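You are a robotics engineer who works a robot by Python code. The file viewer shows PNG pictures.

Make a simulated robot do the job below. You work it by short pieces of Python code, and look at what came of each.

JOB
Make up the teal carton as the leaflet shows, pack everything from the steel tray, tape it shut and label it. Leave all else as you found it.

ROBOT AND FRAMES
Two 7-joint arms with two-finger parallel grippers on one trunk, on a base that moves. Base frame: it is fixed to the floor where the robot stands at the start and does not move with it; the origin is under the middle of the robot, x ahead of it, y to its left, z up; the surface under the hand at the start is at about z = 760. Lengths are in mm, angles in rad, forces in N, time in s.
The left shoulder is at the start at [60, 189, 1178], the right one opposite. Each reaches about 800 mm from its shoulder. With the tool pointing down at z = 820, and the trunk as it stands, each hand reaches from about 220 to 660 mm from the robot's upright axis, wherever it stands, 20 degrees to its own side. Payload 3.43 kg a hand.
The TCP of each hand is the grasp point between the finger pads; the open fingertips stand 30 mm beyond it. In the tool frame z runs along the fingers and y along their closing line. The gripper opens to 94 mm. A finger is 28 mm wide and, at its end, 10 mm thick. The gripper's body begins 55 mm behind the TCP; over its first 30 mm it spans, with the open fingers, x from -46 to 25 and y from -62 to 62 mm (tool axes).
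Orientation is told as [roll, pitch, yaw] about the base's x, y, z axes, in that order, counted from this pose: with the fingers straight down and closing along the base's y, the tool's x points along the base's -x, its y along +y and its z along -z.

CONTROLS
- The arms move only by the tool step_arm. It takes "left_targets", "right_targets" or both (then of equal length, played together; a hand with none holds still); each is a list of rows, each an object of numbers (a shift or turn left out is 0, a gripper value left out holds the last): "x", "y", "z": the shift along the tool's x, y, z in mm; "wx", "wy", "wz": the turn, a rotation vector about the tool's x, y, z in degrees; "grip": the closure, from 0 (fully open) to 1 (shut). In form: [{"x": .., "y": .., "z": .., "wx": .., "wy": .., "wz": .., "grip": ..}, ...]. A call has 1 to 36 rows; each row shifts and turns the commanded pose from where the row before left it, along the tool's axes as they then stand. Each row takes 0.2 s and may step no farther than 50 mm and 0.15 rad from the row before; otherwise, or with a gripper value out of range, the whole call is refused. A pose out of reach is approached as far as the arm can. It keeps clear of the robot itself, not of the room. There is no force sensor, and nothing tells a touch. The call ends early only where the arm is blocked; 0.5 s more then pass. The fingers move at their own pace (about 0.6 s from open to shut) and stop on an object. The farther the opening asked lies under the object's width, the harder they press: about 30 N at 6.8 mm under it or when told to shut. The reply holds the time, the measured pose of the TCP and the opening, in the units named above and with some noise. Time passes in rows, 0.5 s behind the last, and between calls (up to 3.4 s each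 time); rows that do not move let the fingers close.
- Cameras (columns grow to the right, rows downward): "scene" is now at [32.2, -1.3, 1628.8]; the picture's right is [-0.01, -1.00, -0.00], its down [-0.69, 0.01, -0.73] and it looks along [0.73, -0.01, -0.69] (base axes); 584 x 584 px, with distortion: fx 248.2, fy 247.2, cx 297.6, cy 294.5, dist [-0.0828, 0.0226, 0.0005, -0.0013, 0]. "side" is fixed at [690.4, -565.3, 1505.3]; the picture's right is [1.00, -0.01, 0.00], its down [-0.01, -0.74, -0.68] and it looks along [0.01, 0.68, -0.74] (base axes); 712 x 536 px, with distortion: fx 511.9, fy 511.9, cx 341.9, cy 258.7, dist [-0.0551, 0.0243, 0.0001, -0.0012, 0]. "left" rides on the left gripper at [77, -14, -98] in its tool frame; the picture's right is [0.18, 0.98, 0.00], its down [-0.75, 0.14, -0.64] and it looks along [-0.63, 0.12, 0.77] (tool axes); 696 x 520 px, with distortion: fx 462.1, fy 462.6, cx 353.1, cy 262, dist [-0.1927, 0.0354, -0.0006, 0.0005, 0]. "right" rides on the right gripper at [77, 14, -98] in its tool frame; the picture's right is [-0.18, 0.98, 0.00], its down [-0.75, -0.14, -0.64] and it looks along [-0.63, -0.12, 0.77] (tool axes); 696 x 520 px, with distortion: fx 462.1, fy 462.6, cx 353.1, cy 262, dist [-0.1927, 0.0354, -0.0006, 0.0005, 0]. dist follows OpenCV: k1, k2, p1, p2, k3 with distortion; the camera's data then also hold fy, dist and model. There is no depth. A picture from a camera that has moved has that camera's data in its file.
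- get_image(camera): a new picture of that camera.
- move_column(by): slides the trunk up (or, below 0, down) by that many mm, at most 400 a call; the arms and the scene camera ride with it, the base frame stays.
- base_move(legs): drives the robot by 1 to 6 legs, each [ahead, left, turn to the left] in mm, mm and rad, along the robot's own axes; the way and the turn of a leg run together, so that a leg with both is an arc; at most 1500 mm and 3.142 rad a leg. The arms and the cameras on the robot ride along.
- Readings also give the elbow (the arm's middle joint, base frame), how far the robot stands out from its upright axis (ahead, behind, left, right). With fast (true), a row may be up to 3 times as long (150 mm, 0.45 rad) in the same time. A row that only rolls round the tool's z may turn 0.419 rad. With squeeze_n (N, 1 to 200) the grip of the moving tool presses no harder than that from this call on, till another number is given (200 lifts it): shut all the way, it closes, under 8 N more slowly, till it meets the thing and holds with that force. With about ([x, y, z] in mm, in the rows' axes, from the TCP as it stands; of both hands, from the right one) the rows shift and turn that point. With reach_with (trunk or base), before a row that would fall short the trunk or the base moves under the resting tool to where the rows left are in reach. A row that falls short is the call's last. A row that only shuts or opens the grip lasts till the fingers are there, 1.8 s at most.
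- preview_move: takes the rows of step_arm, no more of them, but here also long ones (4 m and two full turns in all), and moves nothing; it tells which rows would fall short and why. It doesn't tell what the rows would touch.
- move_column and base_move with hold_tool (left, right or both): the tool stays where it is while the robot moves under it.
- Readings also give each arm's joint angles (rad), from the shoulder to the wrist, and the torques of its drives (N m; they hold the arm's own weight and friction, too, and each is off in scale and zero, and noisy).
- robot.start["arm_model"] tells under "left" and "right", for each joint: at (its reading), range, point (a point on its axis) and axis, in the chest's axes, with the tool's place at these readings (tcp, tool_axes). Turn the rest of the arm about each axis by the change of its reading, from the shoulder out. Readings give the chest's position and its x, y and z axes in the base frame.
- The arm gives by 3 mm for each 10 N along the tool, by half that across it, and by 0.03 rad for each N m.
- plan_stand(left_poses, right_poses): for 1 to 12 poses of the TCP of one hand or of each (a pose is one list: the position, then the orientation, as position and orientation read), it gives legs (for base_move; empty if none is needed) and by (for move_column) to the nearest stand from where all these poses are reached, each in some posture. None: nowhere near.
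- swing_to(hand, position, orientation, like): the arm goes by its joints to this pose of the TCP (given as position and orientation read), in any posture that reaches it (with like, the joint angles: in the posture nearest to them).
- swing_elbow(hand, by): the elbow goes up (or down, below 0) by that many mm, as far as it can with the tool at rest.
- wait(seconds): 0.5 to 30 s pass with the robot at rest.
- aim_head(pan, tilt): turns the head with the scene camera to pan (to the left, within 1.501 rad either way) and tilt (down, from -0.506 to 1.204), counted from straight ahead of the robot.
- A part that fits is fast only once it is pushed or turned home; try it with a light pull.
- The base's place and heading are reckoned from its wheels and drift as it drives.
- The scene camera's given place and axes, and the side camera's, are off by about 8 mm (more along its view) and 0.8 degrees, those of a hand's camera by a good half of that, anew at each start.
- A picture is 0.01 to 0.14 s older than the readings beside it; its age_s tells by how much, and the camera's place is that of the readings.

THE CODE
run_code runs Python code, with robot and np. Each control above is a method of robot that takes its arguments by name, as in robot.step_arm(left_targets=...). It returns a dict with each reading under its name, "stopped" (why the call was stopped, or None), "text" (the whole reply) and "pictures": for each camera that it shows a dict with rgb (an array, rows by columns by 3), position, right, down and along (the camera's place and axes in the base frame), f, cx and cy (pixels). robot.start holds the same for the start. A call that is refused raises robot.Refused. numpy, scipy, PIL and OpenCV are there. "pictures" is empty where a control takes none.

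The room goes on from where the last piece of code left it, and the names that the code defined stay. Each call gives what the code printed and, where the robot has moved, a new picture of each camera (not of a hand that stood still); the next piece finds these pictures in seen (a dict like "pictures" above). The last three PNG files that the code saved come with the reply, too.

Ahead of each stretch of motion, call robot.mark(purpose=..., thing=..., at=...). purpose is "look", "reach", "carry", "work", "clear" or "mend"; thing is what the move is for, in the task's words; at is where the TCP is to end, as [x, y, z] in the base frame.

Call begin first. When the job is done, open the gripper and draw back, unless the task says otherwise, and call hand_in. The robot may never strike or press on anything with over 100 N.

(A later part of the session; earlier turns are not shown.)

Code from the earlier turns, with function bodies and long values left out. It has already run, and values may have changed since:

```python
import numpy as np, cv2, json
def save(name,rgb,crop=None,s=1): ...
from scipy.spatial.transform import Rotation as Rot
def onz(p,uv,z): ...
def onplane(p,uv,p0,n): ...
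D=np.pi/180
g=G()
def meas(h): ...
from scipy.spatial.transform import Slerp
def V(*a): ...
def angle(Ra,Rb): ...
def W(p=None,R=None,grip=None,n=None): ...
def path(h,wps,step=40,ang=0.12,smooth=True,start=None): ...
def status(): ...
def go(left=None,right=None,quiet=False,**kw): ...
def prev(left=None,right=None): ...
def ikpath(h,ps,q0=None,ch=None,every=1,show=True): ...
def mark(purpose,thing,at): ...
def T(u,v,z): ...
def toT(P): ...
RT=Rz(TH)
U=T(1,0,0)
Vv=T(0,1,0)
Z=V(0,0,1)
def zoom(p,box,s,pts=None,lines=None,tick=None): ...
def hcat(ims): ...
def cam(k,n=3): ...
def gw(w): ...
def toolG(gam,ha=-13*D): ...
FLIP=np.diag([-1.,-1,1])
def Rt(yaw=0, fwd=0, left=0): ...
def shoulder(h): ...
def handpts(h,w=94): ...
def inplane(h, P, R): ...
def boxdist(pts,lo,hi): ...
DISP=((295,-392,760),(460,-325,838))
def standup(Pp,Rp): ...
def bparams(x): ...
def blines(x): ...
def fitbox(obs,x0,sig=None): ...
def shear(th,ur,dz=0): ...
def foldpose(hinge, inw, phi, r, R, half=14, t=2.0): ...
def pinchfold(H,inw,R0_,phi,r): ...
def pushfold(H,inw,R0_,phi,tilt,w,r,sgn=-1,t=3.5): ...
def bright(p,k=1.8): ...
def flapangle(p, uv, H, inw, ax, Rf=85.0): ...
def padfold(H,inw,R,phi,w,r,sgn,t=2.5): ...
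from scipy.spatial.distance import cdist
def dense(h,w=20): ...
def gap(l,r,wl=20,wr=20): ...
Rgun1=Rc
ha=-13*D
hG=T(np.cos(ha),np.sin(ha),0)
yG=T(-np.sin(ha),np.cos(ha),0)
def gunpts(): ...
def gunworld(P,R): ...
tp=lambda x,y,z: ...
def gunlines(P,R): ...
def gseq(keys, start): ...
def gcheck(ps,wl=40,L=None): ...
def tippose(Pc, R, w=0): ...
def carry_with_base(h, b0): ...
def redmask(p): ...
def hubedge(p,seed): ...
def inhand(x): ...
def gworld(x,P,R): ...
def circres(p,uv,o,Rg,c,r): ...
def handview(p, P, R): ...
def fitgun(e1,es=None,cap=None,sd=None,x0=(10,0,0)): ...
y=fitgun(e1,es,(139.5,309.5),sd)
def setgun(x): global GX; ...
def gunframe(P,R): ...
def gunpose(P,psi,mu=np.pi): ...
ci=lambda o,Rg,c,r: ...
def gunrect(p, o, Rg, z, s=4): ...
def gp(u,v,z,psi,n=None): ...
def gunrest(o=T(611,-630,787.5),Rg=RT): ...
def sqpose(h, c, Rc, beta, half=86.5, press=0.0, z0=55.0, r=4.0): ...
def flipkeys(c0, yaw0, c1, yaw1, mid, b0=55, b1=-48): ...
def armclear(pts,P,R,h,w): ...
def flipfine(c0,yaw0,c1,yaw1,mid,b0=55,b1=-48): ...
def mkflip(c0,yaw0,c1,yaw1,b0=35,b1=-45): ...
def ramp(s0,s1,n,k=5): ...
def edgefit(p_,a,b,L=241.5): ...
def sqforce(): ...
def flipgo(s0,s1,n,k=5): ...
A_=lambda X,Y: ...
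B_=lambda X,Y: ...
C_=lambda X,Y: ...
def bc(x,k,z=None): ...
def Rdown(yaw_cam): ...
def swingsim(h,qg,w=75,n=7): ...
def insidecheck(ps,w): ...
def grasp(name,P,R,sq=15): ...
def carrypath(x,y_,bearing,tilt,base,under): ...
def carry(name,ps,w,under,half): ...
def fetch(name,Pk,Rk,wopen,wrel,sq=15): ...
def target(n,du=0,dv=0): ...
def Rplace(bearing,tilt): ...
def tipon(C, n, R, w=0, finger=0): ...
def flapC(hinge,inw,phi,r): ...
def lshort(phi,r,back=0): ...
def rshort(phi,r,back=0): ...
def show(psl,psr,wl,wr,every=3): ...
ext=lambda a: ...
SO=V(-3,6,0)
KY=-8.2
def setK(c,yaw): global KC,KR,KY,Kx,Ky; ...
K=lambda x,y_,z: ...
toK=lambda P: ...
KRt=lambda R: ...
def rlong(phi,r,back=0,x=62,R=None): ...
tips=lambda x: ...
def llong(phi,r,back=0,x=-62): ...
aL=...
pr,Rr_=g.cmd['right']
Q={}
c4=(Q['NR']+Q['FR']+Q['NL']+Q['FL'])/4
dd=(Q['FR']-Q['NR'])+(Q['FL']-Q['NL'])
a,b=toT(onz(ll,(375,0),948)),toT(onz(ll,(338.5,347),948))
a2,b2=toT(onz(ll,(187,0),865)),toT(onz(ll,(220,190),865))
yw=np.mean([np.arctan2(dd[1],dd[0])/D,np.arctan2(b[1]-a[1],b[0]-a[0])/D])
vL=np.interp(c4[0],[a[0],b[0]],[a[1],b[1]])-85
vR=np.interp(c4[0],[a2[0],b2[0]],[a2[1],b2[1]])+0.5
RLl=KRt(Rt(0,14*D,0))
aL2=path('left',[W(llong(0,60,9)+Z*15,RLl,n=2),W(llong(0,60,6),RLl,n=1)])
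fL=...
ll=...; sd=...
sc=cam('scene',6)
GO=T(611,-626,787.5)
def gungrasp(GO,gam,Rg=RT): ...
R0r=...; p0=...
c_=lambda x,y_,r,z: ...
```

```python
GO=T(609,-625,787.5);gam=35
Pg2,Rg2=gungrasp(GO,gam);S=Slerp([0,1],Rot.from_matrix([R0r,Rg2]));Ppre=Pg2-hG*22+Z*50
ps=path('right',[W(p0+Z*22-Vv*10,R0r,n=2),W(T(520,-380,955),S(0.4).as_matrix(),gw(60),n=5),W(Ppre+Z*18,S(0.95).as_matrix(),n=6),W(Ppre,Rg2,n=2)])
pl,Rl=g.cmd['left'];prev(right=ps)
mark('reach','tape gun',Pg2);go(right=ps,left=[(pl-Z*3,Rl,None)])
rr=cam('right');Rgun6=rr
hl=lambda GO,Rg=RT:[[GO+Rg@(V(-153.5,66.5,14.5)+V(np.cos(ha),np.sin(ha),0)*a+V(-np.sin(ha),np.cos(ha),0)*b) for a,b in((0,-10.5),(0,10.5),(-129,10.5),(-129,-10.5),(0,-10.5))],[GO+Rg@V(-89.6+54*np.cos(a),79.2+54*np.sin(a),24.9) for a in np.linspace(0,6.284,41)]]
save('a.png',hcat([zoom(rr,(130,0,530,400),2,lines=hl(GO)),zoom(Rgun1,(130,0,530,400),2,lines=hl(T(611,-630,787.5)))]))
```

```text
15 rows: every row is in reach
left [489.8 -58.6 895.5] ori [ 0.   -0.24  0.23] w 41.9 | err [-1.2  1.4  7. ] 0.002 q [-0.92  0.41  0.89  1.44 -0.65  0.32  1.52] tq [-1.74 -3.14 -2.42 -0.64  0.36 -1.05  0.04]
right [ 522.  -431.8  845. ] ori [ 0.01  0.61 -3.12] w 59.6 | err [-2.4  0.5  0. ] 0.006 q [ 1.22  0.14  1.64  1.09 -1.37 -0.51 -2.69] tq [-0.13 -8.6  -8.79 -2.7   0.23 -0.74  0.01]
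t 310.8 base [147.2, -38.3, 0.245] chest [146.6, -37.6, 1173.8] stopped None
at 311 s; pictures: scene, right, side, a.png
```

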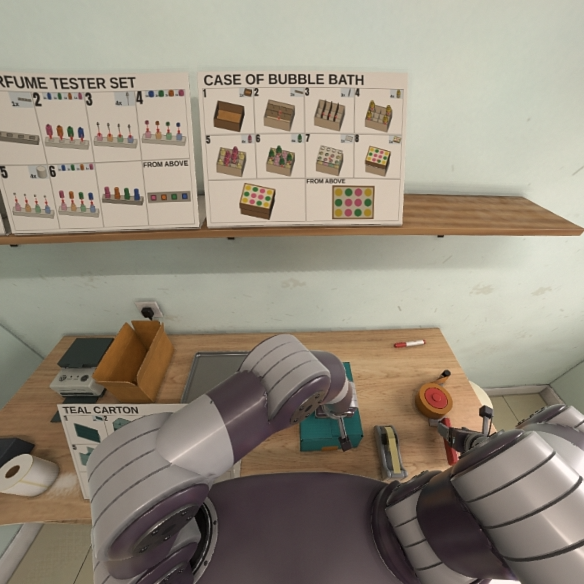

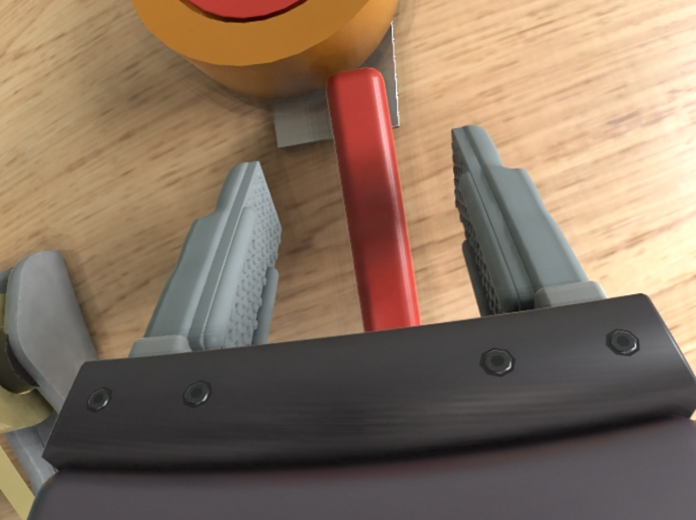

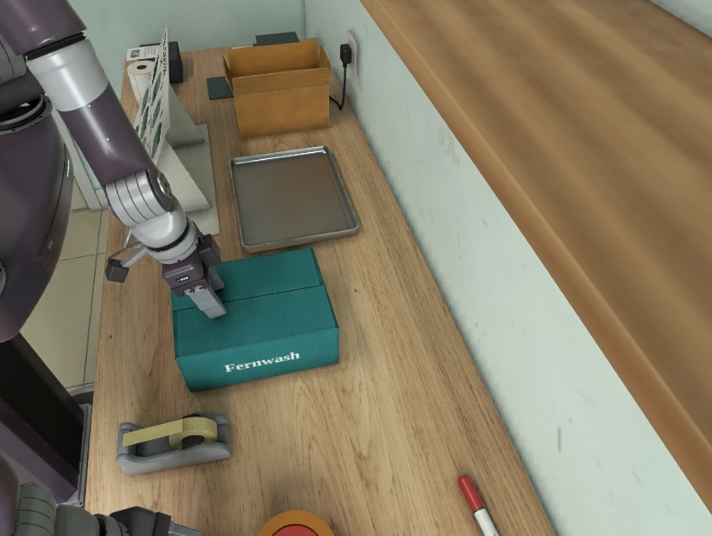

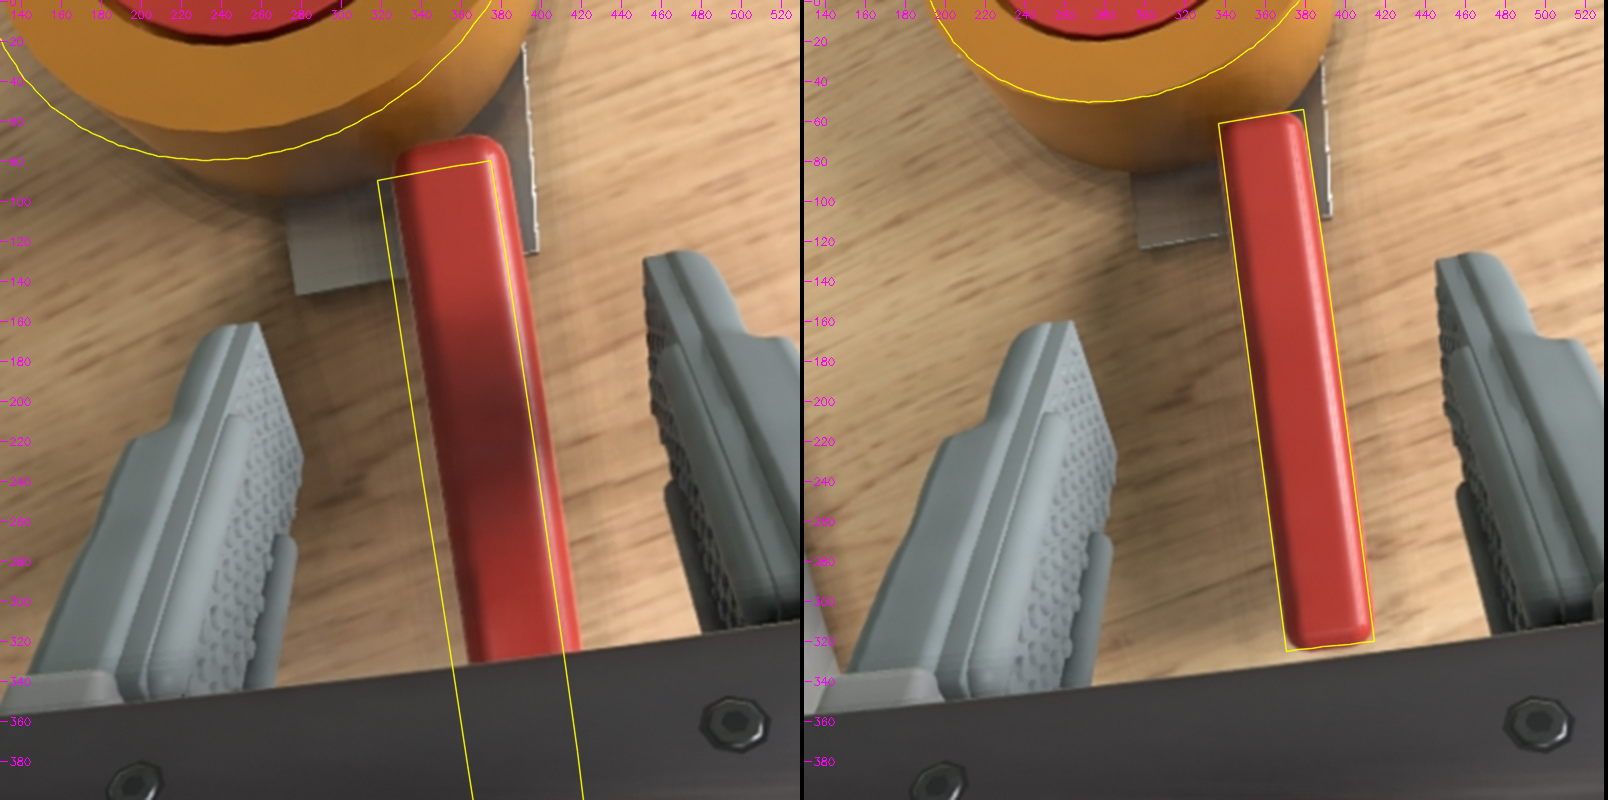

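```python
GO=GO+hG*5.2-yG*3.0
Pg2,Rg2=gungrasp(GO,gam);eo=V(-1.8,0.5,-0.3)
go(right=path('right',[W(Pg2-eo-hG*5+Z*12,Rg2,gw(46),n=2),W(Pg2-eo,Rg2,n=2)]),quiet=True);print((meas('right')[0]-Pg2).round(1))
go(right=[(Pg2-eo,Rg2,1.0)]);Pgrab=g.cmd['right']
rr=cam('right');P,R=meas('right');hv=handview(rr,P,R);e1=hubedge(hv,(190,18))[::6]
y4=fitgun(e1,x0=(5,0,0));print(y4[:3])
setgun((5,0,0));print(toT(gunframe(P,R)[0]),toT(GO))
save('a.png',zoom(hv,(0,0,450,200),2.5,lines=[ci(*inhand(GX),y[3:6],y[6]),ci(*inhand(GX),y[3:6],54)]))
```

```text
[-1.6 -1.1 -0.8]
left [489.9 -58.6 895.5] ori [ 0.   -0.24  0.23] w 41.9 | err [-1.1  1.4  7. ] 0.002 q [-0.92  0.42  0.86  1.46 -0.66  0.31  1.53] tq [-1.47 -2.9  -2.69 -1.63  0.11 -1.25  0.11]
right [ 553.7 -437.1  792.9] ori [ 0.    0.62 -3.12] w 26.3 | err [ 0.3 -1.8 -2.4] 0.007 q [ 1.14  0.48  1.52  0.92 -1.22 -0.51 -2.79] tq [-0.74 -8.87 -7.87 -2.44  0.06 -0.69  0.01]
t 313.5 base [147.2, -38.3, 0.245] chest [145.4, -37.8, 1173.7] stopped None
[  3.8   1.8  -6.3 -89.7  79.1  25.   35.9  -0.    0.    0.    0.5   0.4] 4.3
[ 3.83  1.76 -6.3 ]
[ 614.86 -631.93  786.8 ] [ 613.39 -629.09  787.5 ]
at 314 s; pictures: scene, right, side, a.png
```

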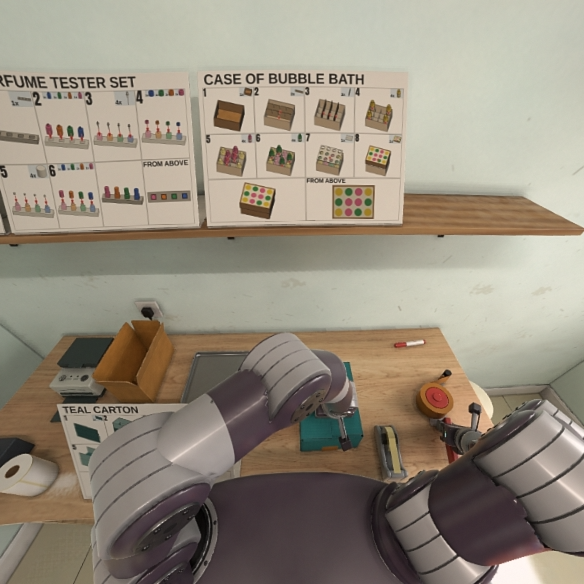

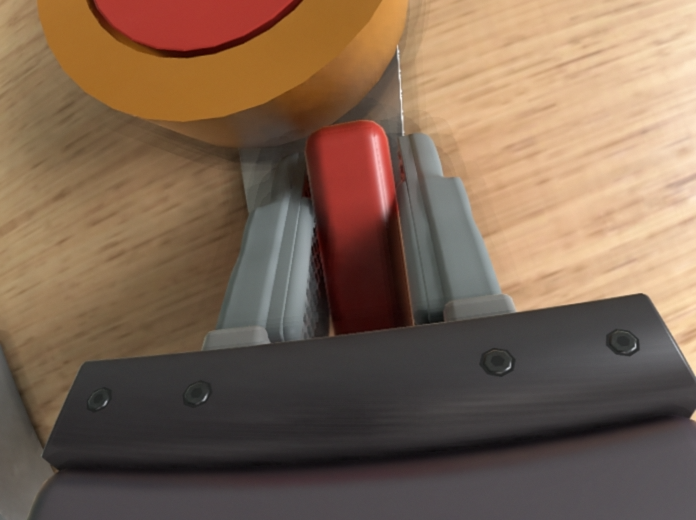

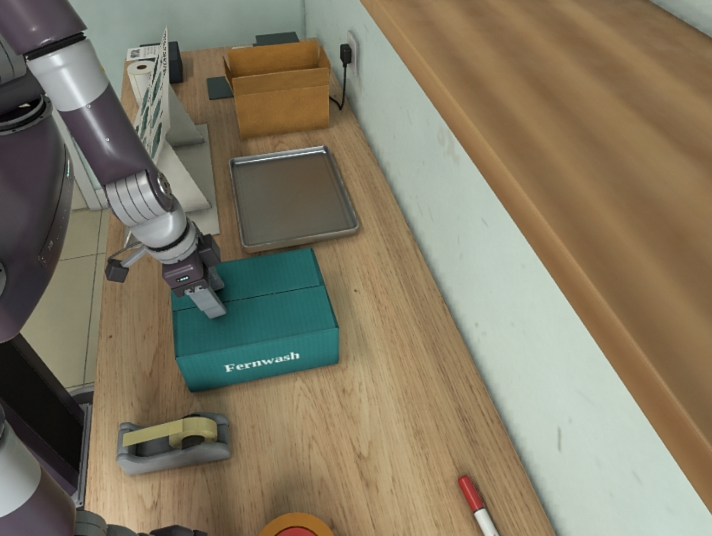

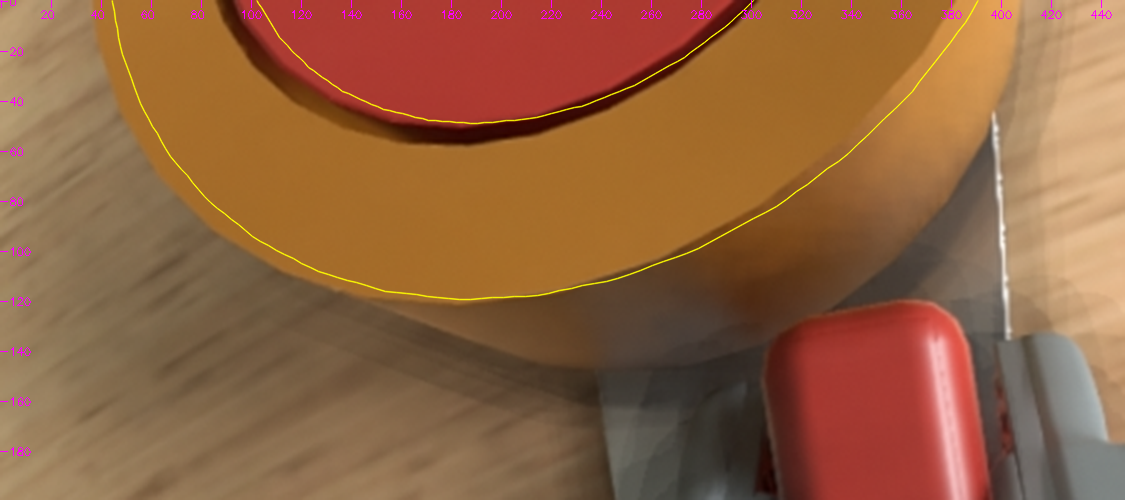

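```python
setgun((4.6,0.8,-3.0));MU=np.pi+KY*D
g.cmd['right']=(g.cmd['right'][0]+V(-0.5,-0.5,-1.0),g.cmd['right'][1])
pm,Rm=g.cmd['right'];vs=-179.5
Pa,Ra,_=gp(672,vs,793,-25);S=Slerp([0,1],Rot.from_matrix([Rm,Ra]))
ps=path('right',[W(pm+Z*40,Rm,n=3),W(T(515,-490,945),S(0.42).as_matrix(),n=7),W(Pa+U*14-Vv*85+Z*22,S(0.92).as_matrix(),n=7),W(Pa,Ra,n=4)])
out=ikpath('right',ps,every=5);ok=True;L=meas('left');rows=[]
for x,o in zip(ps,out):
    G=gunworld(x[0],x[1]);d=boxdist(G,(394,-266,760),(641,-88,867));zmin=G[:,2].min();gp_=gap(L,x,42,26)
    rows.append((round(d),round(zmin),round(gp_)));ok&=(d>12)and gp_>50 and o[1]<2 and zmin>765
print(rows);prev(right=ps)
if ok:
    mark('carry','tape gun',Pa);go(right=ps)
    sd=cam('side',6);sc=cam('scene',6);print(toT(gunframe(*meas('right'))[0]))
    gl=[[p-RT@SO for p in l] for l in gunlines(*meas('right'))]
    save('a.png',zoom(sd,(290,220,420,370),7,lines=gl))
    save('b.png',zoom(sc,(295,310,385,410),8,lines=gunlines(*meas('right'))+[[K(-120,0,865),K(120,0,865)]]))
```

```text
0 [ 553. -436.  807.] [ 1.13  0.43  1.51  0.98 -1.24 -0.5  -2.76] 0.0 0.0 elbow [ 375. -364. 1230.]
5 [ 570. -416.  883.] [ 1.01  0.44  0.9   1.54 -1.67 -0.36 -1.98] 0.0 0.0 elbow [ 413. -366. 1322.]
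10 [ 632. -326.  957.] [ 0.74  0.75  0.11  1.79 -2.49 -0.68 -0.47] 0.1 0.0 elbow [ 468. -326. 1368.]
15 [ 716. -127. 1009.] [ 0.38  0.96 -0.04  1.48 -2.28 -1.13  0.34] 0.0 0.0 elbow [ 523. -244. 1333.]
20 [686. -18. 989.] [ 0.2   0.97  0.04  1.59 -1.94 -1.08  0.37] 0.0 0.0 elbow [ 531. -194. 1319.]
[(227, 774, 274), (227, 787, 273), (227, 801, 273), (227, 800, 276), (225, 799, 268), (219, 799, 259), (211, 800, 248), (202, 801, 237), (192, 801, 228), (182, 799, 219), (169, 796, 211), (150, 795, 200), (135, 796, 185), (113, 798, 163), (74, 800, 154), (53, 802, 157), (46, 802, 161), (46, 801, 157), (42, 797, 151), (33, 790, 140), (19, 781, 125)]
21 rows: every row is in reach
left [490.  -58.6 895.5] ori [-0.   -0.24  0.23] w 41.9 | err [-1.   1.4  7. ] 0.005 q [-0.93  0.42  0.86  1.46 -0.65  0.31  1.52] tq [ 0.01 -2.79 -2.66 -1.59 -0.02 -0.88  0.04]
right [689.8 -16.5 986.9] ori [-0.35 -0.92  2.08] w 26.3 | err [ 3.8  1.6 -2.6] 0.002 q [ 0.2   0.95  0.09  1.56 -1.94 -1.08  0.37] tq [ -0.03 -16.21 -11.33  -4.16   1.02  -1.6   -0.09]
t 318.8 base [147.2, -38.3, 0.245] chest [146.6, -37.7, 1174.2] stopped None
[ 675.78 -178.94  790.4 ]
at 319 s; pictures: scene, right, side, a.png, b.png
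```

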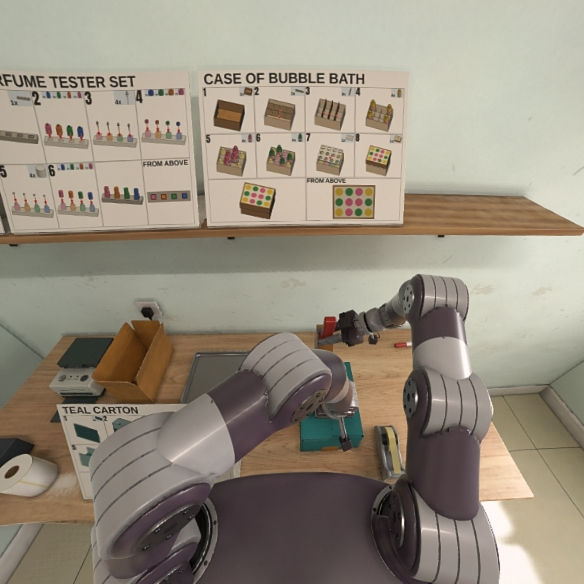

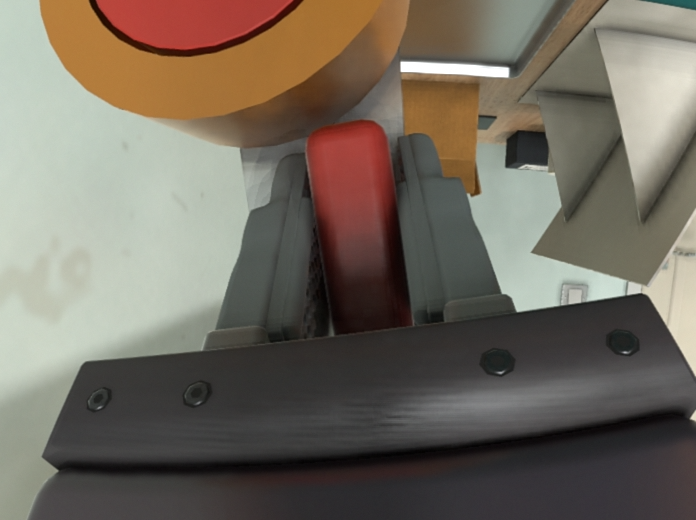

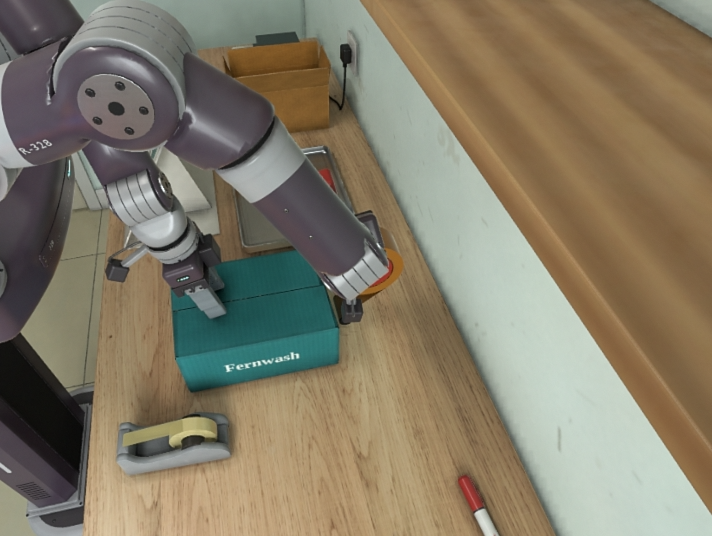

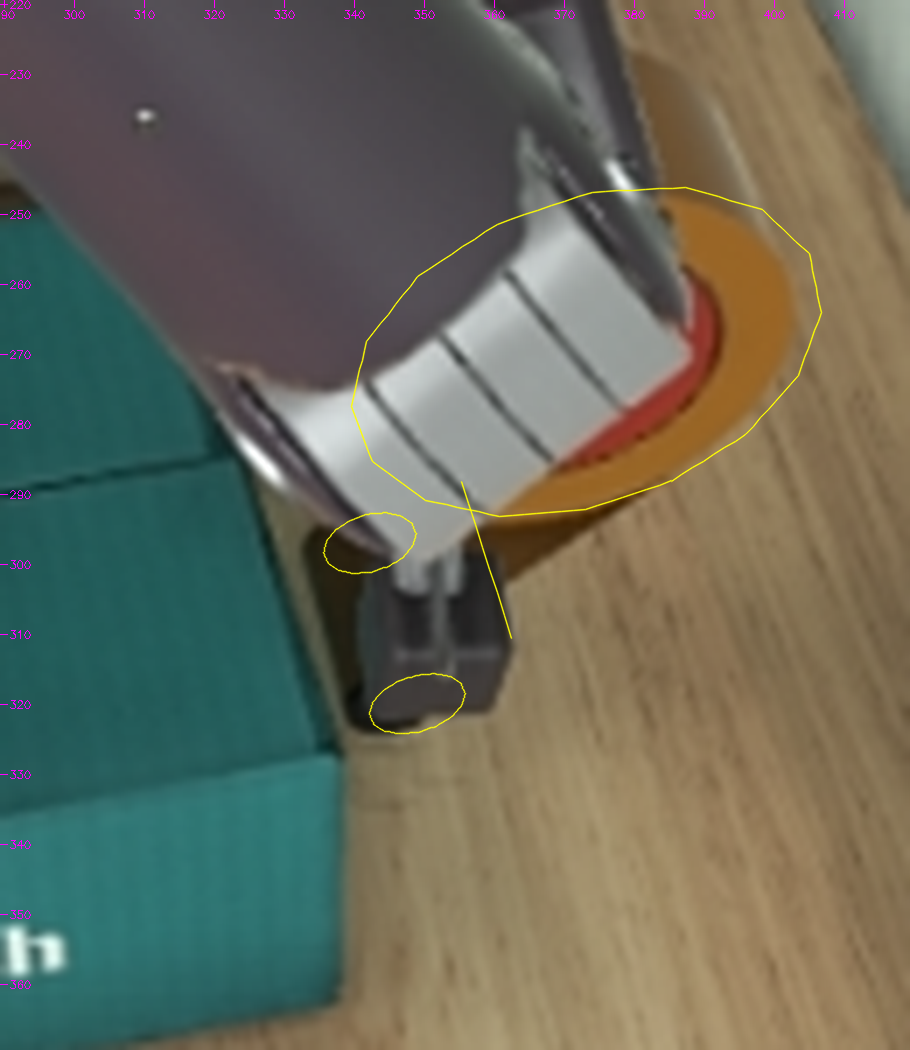

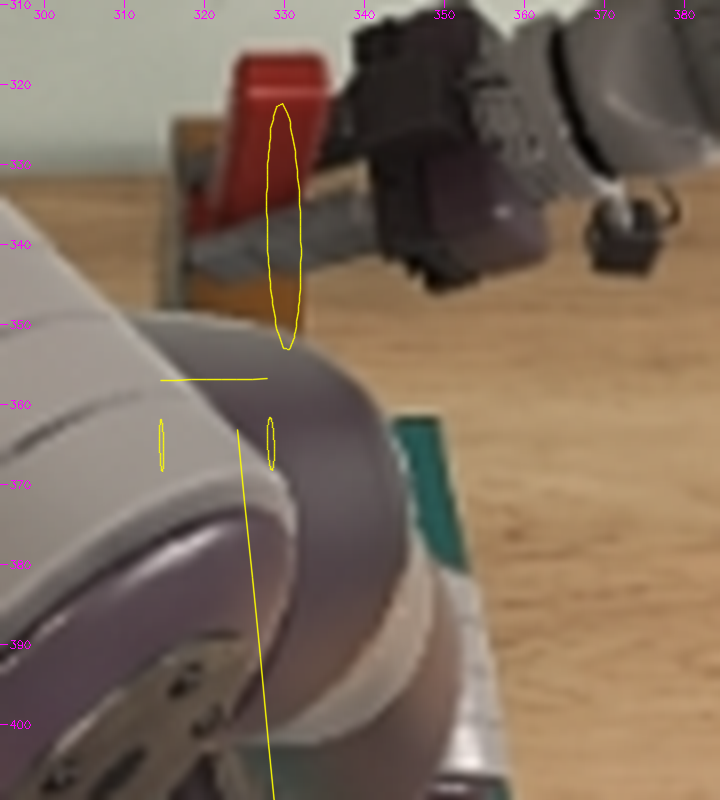

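```python
ps=gseq([(646.5,vs,793,-25,3),(647.5,vs,864,-33,7),(644,vs,873,-35,1),(636,vs,877.5,-37,1),(610,vs+0.3,877.5,-40,3)],(672,vs,793,-25))
L=meas('left');gs=[round(gap(L,x,42,26)) for x in ps];print(gs,[cdist(gunworld(x[0],x[1]),L[0]+dense('left',42)@L[1].T).min().round() for x in ps[-3:]])
if min(gs)>35:
    mark('work','tape on the top seam',ps[-1][0]);go(right=ps[:3]);print(toT(gunframe(*meas('right'))[0]))
    rot=angle(meas('right')[1],g.cmd['right'][1])
    if 0.018<rot<0.055:
        go(right=ps[3:]);print(toT(gunframe(*meas('right'))[0]))
    sd=cam('side',6);save('a.png',zoom(sd,(250,190,380,340),7))
```

```text
[116, 108, 100, 97, 95, 92, 89, 87, 84, 82, 72, 57, 45, 32, 19] [np.float64(82.0), np.float64(68.0), np.float64(55.0)]
at 319 s; pictures: none, as the robot has not moved
```

```python
ps=gseq([(646.5,vs,793,-25,3),(647.5,vs,864,-29,7),(644,vs,873,-30,1),(636,vs,878,-31,1),(608,vs+0.3,878,-32,3)],(672,vs,793,-25))
L=meas('left');gs=[round(gap(L,x,42,26)) for x in ps];print(gs,[cdist(gunworld(x[0],x[1]),L[0]+dense('left',42)@L[1].T).min().round() for x in ps[-3:]])
if min(gs)>35:
    mark('work','tape on the top seam',ps[-1][0]);go(right=ps[:3]);print(toT(gunframe(*meas('right'))[0]))
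    rot=angle(meas('right')[1],g.cmd['right'][1])
    if 0.018<rot<0.055:
        go(right=ps[3:]);print(toT(gunframe(*meas('right'))[0]))
    sd=cam('side',6);save('a.png',zoom(sd,(250,190,380,340),7))
```

```text
[116, 108, 100, 100, 100, 99, 100, 99, 99, 100, 93, 83, 72, 63, 53] [np.float64(110.0), np.float64(101.0), np.float64(91.0)]
left [490.1 -58.6 895.5] ori [-0.   -0.24  0.23] w 41.9 | err [-0.9  1.4  7. ] 0.007 q [-0.93  0.42  0.86  1.46 -0.65  0.31  1.52] tq [ 0.3  -2.59 -2.88 -1.56 -0.05 -0.86  0.03]
right [665.7 -23.4 987.5] ori [-0.4  -0.91  2.12] w 26.3 | err [ 4.4  0.9 -2. ] 0.033 q [ 0.21  0.87  0.15  1.67 -1.88 -1.05  0.23] tq [  0.13 -13.06  -8.1   -0.72  -0.63  -1.95   0.61]
t 319.8 base [147.2, -38.3, 0.245] chest [147.1, -37.5, 1174.2] stopped None
[ 657.52 -179.65  791.48]
left [490.  -58.7 895.5] ori [ 0.   -0.24  0.23] w 41.9 | err [-1.   1.3  7. ] 0.005 q [-0.93  0.41  0.92  1.41 -0.64  0.32  1.51] tq [-0.47 -3.26 -2.07 -0.54  0.11 -0.84  0.09]
right [ 602.5  -37.9 1071. ] ori [-0.53 -0.88  2.22] w 26.3 | err [ 1.9  0.9 -0.7] 0.007 q [ 0.25  0.52  0.17  2.02 -1.85 -1.05  0.1 ] tq [ -0.4  -11.74 -10.02  -3.56   0.83  -1.75  -0.16]
t 322.6 base [147.2, -38.3, 0.245] chest [147.0, -37.4, 1178.2] stopped None
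[ 609.67 -179.91  877.21]
at 323 s; pictures: scene, right, side, a.png
```

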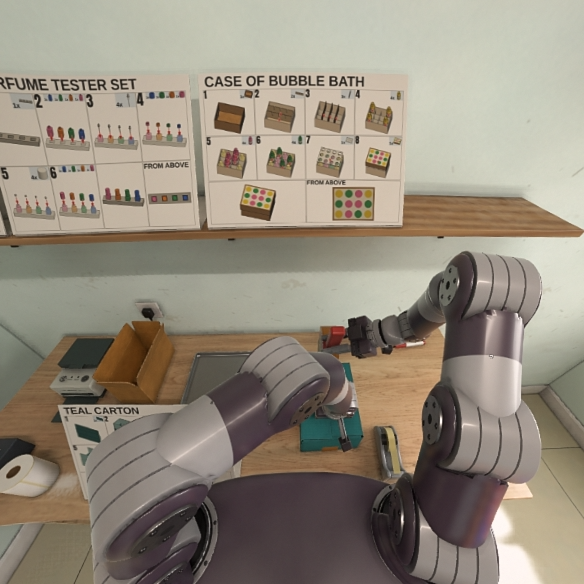

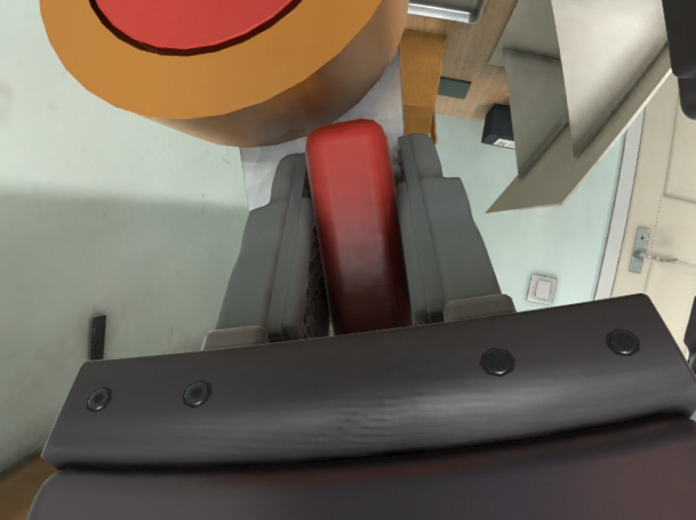

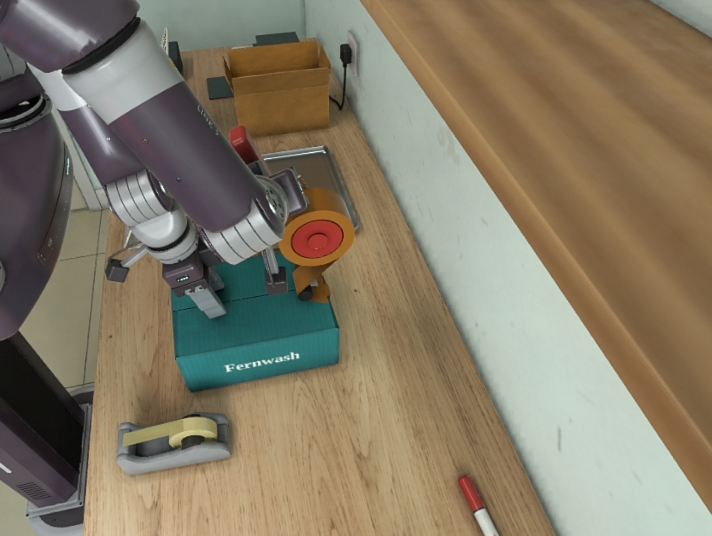

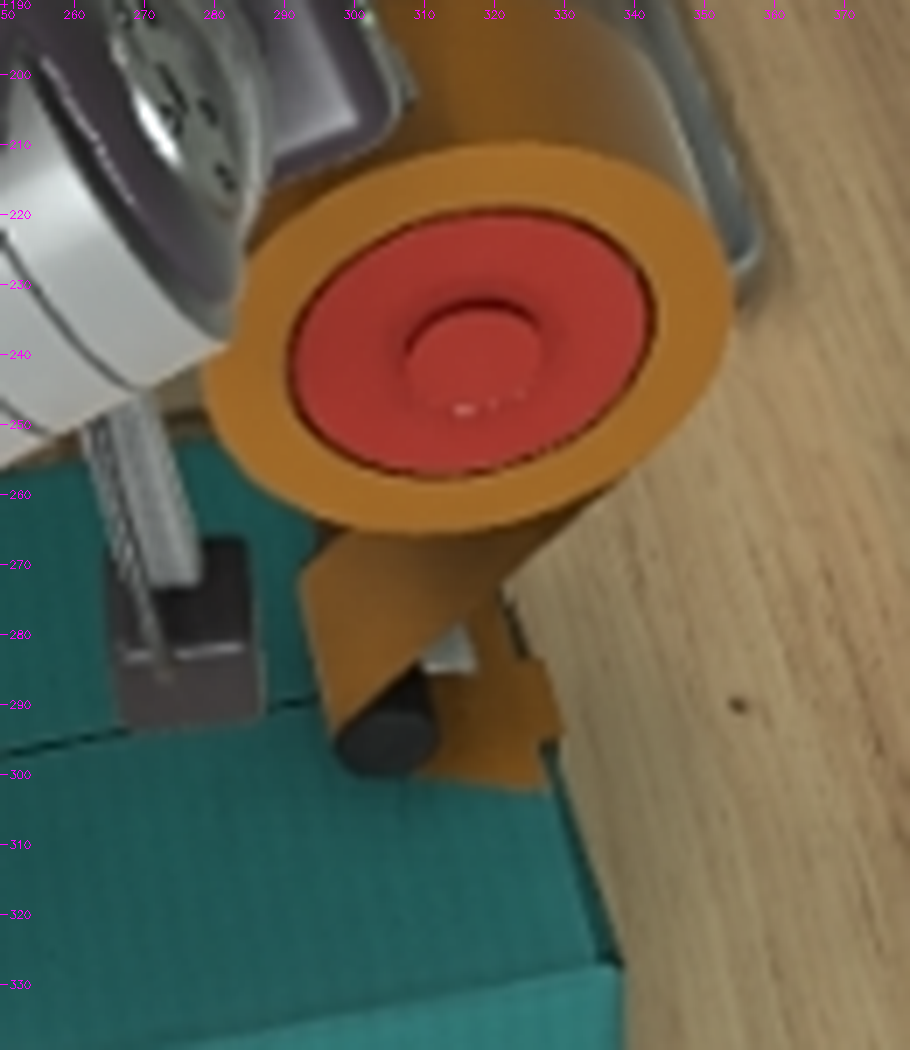

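```python
print('cap',toT(onplane(sd,(304.8,295.3),T(0,-179.9-27-6,0),Vv)).round(1))
tq0=np.array(g.r['right_joint torques']);z0=toT(gunframe(*meas('right'))[0])[2]
ps=gseq([(609,vs+0.3,874,-32,2)],(608,vs+0.3,878,-32))
mark('work','tape on the top seam',ps[-1][0]);go(right=ps)
print(toT(gunframe(*meas('right'))[0]),np.array(g.r['right_joint torques'])-tq0)
sd=cam('side',6);save('a.png',zoom(sd,(250,190,380,340),7))
```

```text
cap [ 605.3 -212.9  882.4]
left [490.  -58.7 895.5] ori [ 0.   -0.24  0.23] w 41.9 | err [-1.   1.3  7. ] 0.003 q [-0.92  0.41  0.92  1.41 -0.64  0.32  1.51] tq [-0.76 -1.97 -2.04 -0.67  0.25 -0.76  0.13]
right [ 602.6  -37.4 1070.5] ori [-0.54 -0.87  2.23] w 26.3 | err [1.  1.2 2.8] 0.009 q [ 0.25  0.53  0.17  2.01 -1.84 -1.05  0.09] tq [-0.03 -7.99 -6.57 -2.47  0.23  0.06 -0.09]
t 323.2 base [147.2, -38.3, 0.245] chest [145.9, -37.6, 1177.8] stopped None
[ 611.11 -179.73  876.92] [ 0.37  3.75  3.45  1.09 -0.6   1.81  0.07]
at 323 s; pictures: scene, side, a.png
```

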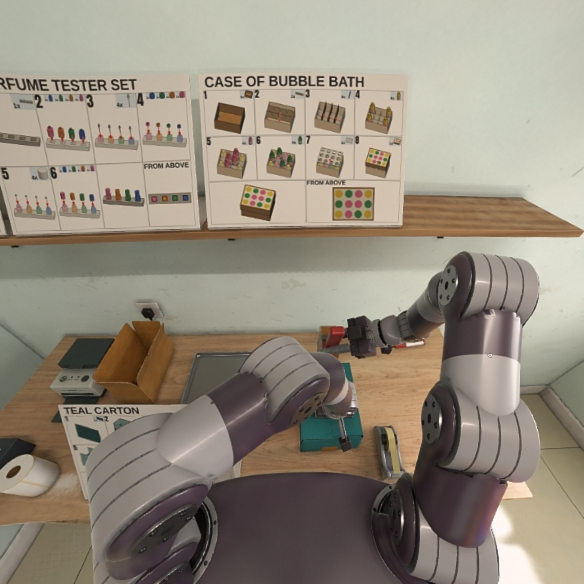

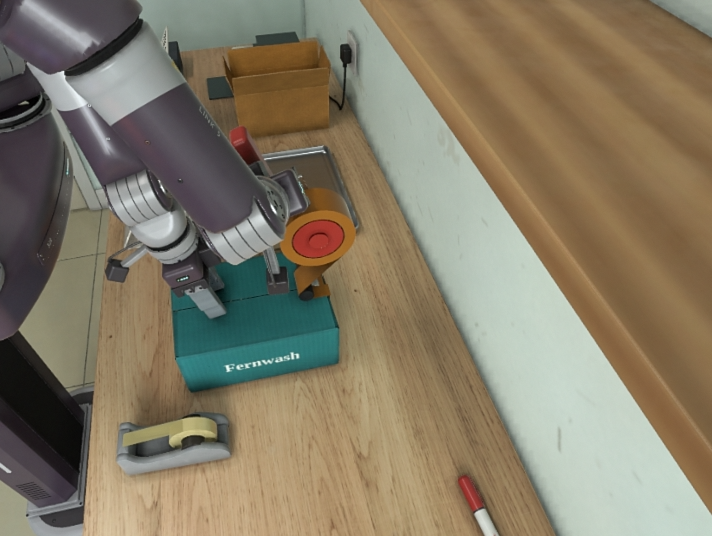

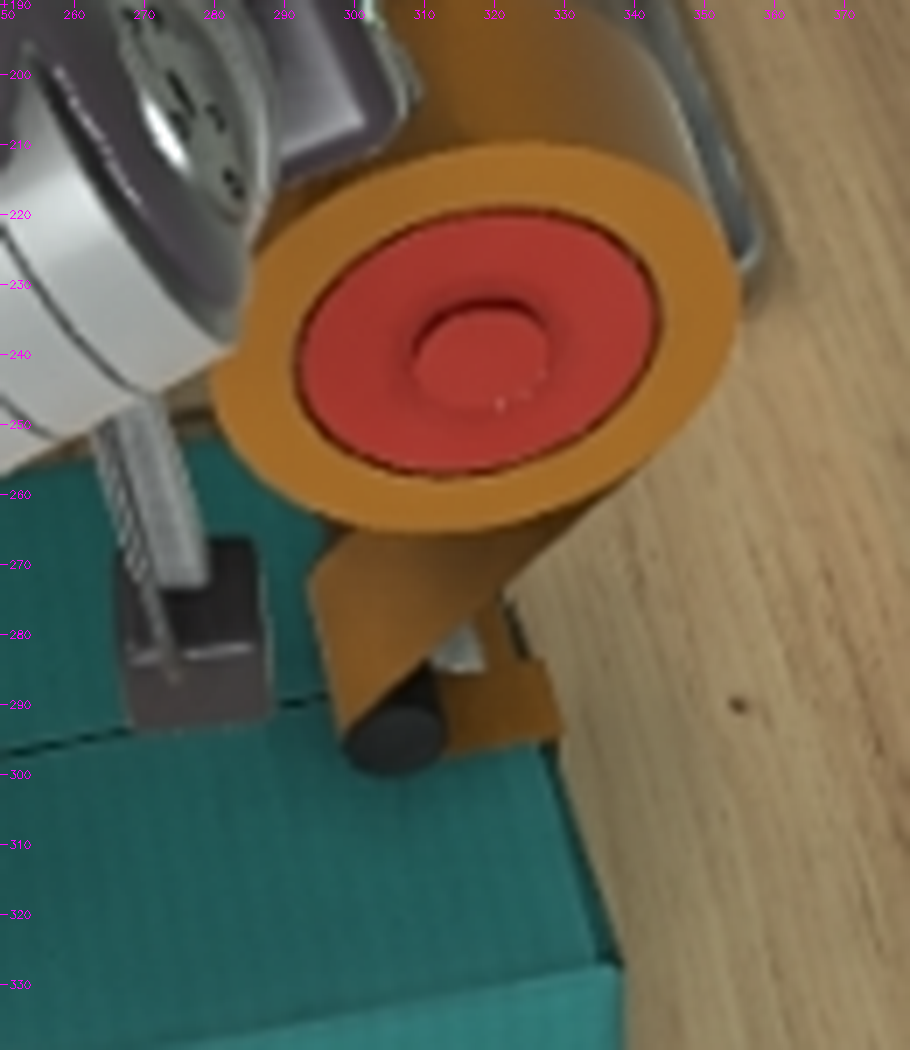

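```python
RL=KRt(Rt(0,15*D,-30*D));PL=tippose(K(-52,58,855),RL)
pl,Rl=g.cmd['left'];S=Slerp([0,1],Rot.from_matrix([Rl,RL]))
psl=path('left',[W(pl+Z*20,Rl,n=2),W(PL+Z*26-Vv*8,S(0.9).as_matrix(),1.0,n=4),W(PL+Z*11,RL,n=2),W(PL,RL,n=1)])
psr=gseq([(608.5,vs+0.3,873,-32,1),(608.5,vs+0.3,873,-32,4),(603,vs+0.3,873.3,-42,4)],(609,vs+0.3,874,-32))
show(psl,psr,42,26,2);prev(left=psl,right=psr)
o=ikpath('left',psl,show=False);cl=[round(armclear(oo[3],x[0],x[1],'left',42)) for oo,x in zip(o,psl)];print(cl)
if min(cl)>25:
    mark('work','hold the carton',PL);go(left=psl,right=psr);print(toT(gunframe(*meas('right'))[0]))
    sd=cam('side',6);save('a.png',zoom(sd,(150,190,380,400),4.5))
```

```text
0 gap 50 L [-55.  11. 901.] [-0.9  0.4  0.9  1.4 -0.6  0.3  1.5] 0 R [  57.    5. 1067.] [ 0.3  0.5  0.2  2.  -1.8 -1.1  0.1] 0
2 gap 60 L [-56.  20. 911.] [-0.9  0.3  1.   1.5 -0.7  0.2  1.5] 0 R [  57.    5. 1067.] [ 0.3  0.5  0.2  2.  -1.8 -1.1  0.1] 0
4 gap 80 L [-58.  62. 914.] [-0.7 -0.   1.3  1.5 -0.8 -0.1  1.5] 0 R [  57.    5. 1067.] [ 0.3  0.5  0.2  2.  -1.8 -1.1  0.1] 0
6 gap 78 L [-58.  81. 909.] [-0.5 -0.1  1.4  1.5 -0.9 -0.4  1.5] 0 R [  37.    5. 1063.] [ 0.3  0.5  0.2  2.1 -1.8 -1.  -0.1] 0
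8 gap 79 L [-58.  83. 888.] [-0.5 -0.   1.5  1.5 -0.8 -0.4  1.4] 0 R [  18.    5. 1058.] [ 0.3  0.4  0.3  2.2 -1.7 -1.  -0.3] 0
8 gap 79 L [-58.  83. 888.] [-0.5 -0.   1.5  1.5 -0.8 -0.4  1.4] 0 R [  18.    5. 1058.] [ 0.3  0.4  0.3  2.2 -1.7 -1.  -0.3] 0
9 rows: every row is in reach
[229, 229, 208, 169, 128, 94, 82, 70, 65]
left [470.4  12.1 892.9] ori [-0.55 -0.23  0.36] w 0.0 | err [0.1 2.5 4.7] 0.011 q [-0.51 -0.    1.44  1.52 -0.78 -0.45  1.38] tq [-0.59 -0.5  -1.82  1.06 -0.3   1.47 -0.03]
right [ 566.4  -44.4 1059.4] ori [-0.79 -0.78  2.42] w 26.3 | err [2.9 3.3 1.4] 0.028 q [ 0.3   0.45  0.28  2.19 -1.64 -1.05 -0.36] tq [ 0.01 -6.89 -5.77 -0.93 -0.13 -0.02  0.49]
t 325.4 base [147.1, -38.2, 0.245] chest [146.3, -37.6, 1178.7] stopped None
[ 611.59 -177.59  876.57]
at 325 s; pictures: scene, right, left, side, a.png
```

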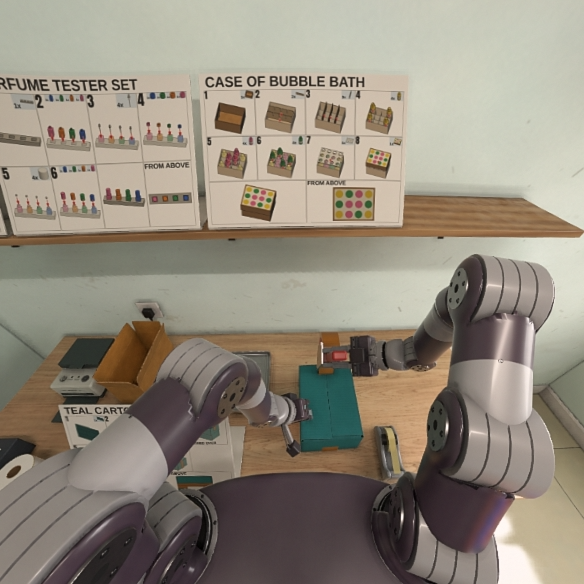

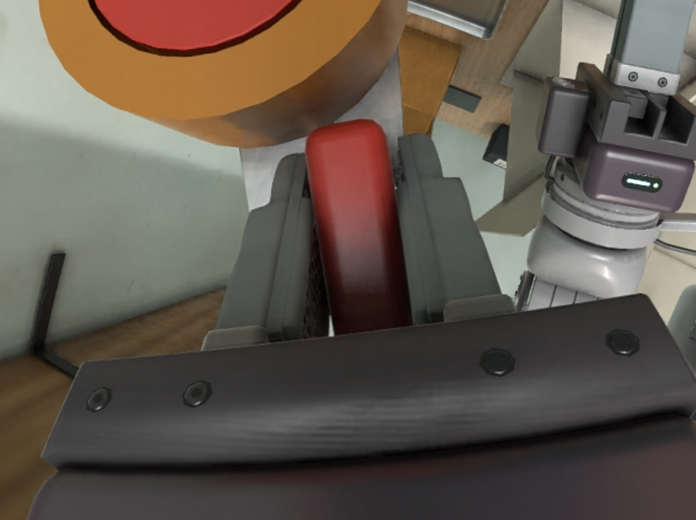

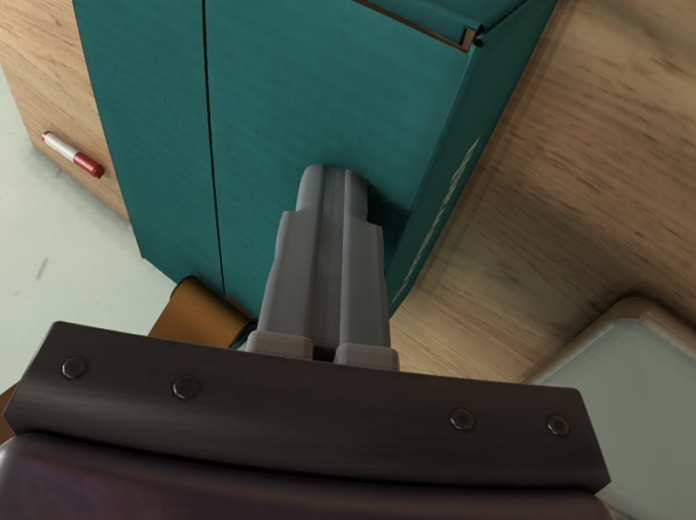

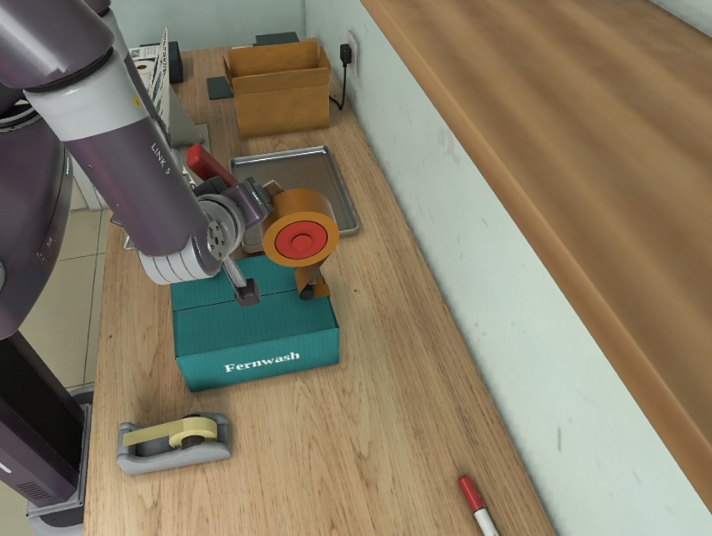

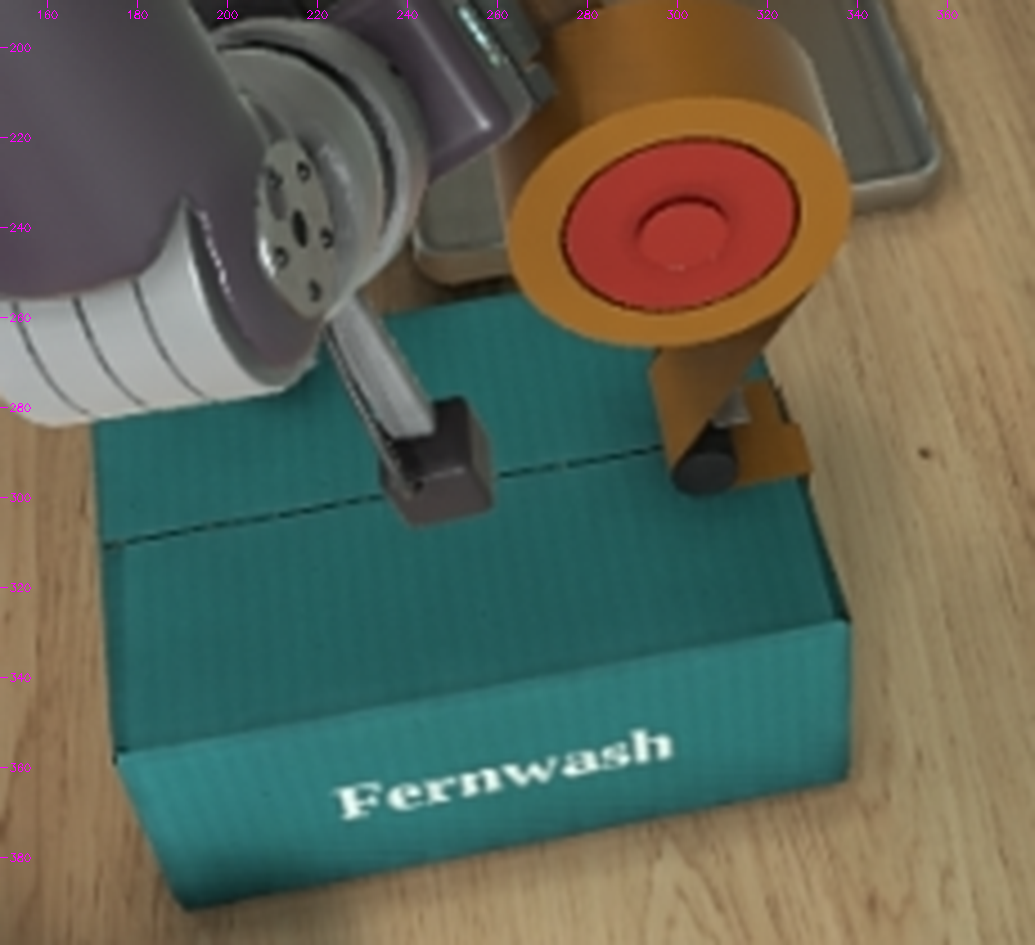

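```python
e_r=meas('right')[0]-g.cmd['right'][0];e_l=meas('left')[0]-g.cmd['left'][0]
dRr=meas('right')[1].T@g.cmd['right'][1];dRl=meas('left')[1].T@g.cmd['left'][1]
mark('work','tape on the top seam',g.cmd['right'][0]+T(-178,1,0))
g.r=robot.base_move(legs=[[-178,-0.5,0]],hold_tool='left');print(g.r['stopped'])
g.cmd['right']=(meas('right')[0]-e_r,meas('right')[1]@dRr);g.cmd['left']=(meas('left')[0]-e_l,meas('left')[1]@dRl)
status();sd=cam('side',6);sc=cam('scene',6);ll=cam('left')
print(toT(gunframe(*meas('right'))[0]),toT(gunframe(*g.cmd['right'])[0]))
save('a.png',zoom(sd,(130,220,360,410),4.5,lines=[[p-RT@SO for p in l] for l in gunlines(*meas('right'))[:2]]))
```

```text
None
left [470.3  12.2 893.4] ori [-0.55 -0.23  0.38] w 0.0 | err [0.1 2.5 4.7] 0.011 q [-0.29  0.73  0.63  1.37 -1.52 -0.41  1.96] tq [-0.99 -3.96 -0.54  2.4  -0.85  0.86  0.  ]
right [ 391.6  -86.4 1059.9] ori [-0.8  -0.78  2.43] w 26.3 | err [2.9 3.3 1.4] 0.028 q [ 0.3   0.45  0.28  2.19 -1.64 -1.05 -0.36] tq [-0.21 -6.76 -5.05 -0.68  0.    0.    0.48]
t 329.6 base [-31.4, -79.8, 0.246] chest [-28.5, -82.5, 1178.6] stopped None
[ 431.9  -174.94  877.12] [ 423.3  -176.59  873.85]
at 330 s; pictures: scene, right, side, a.png
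```

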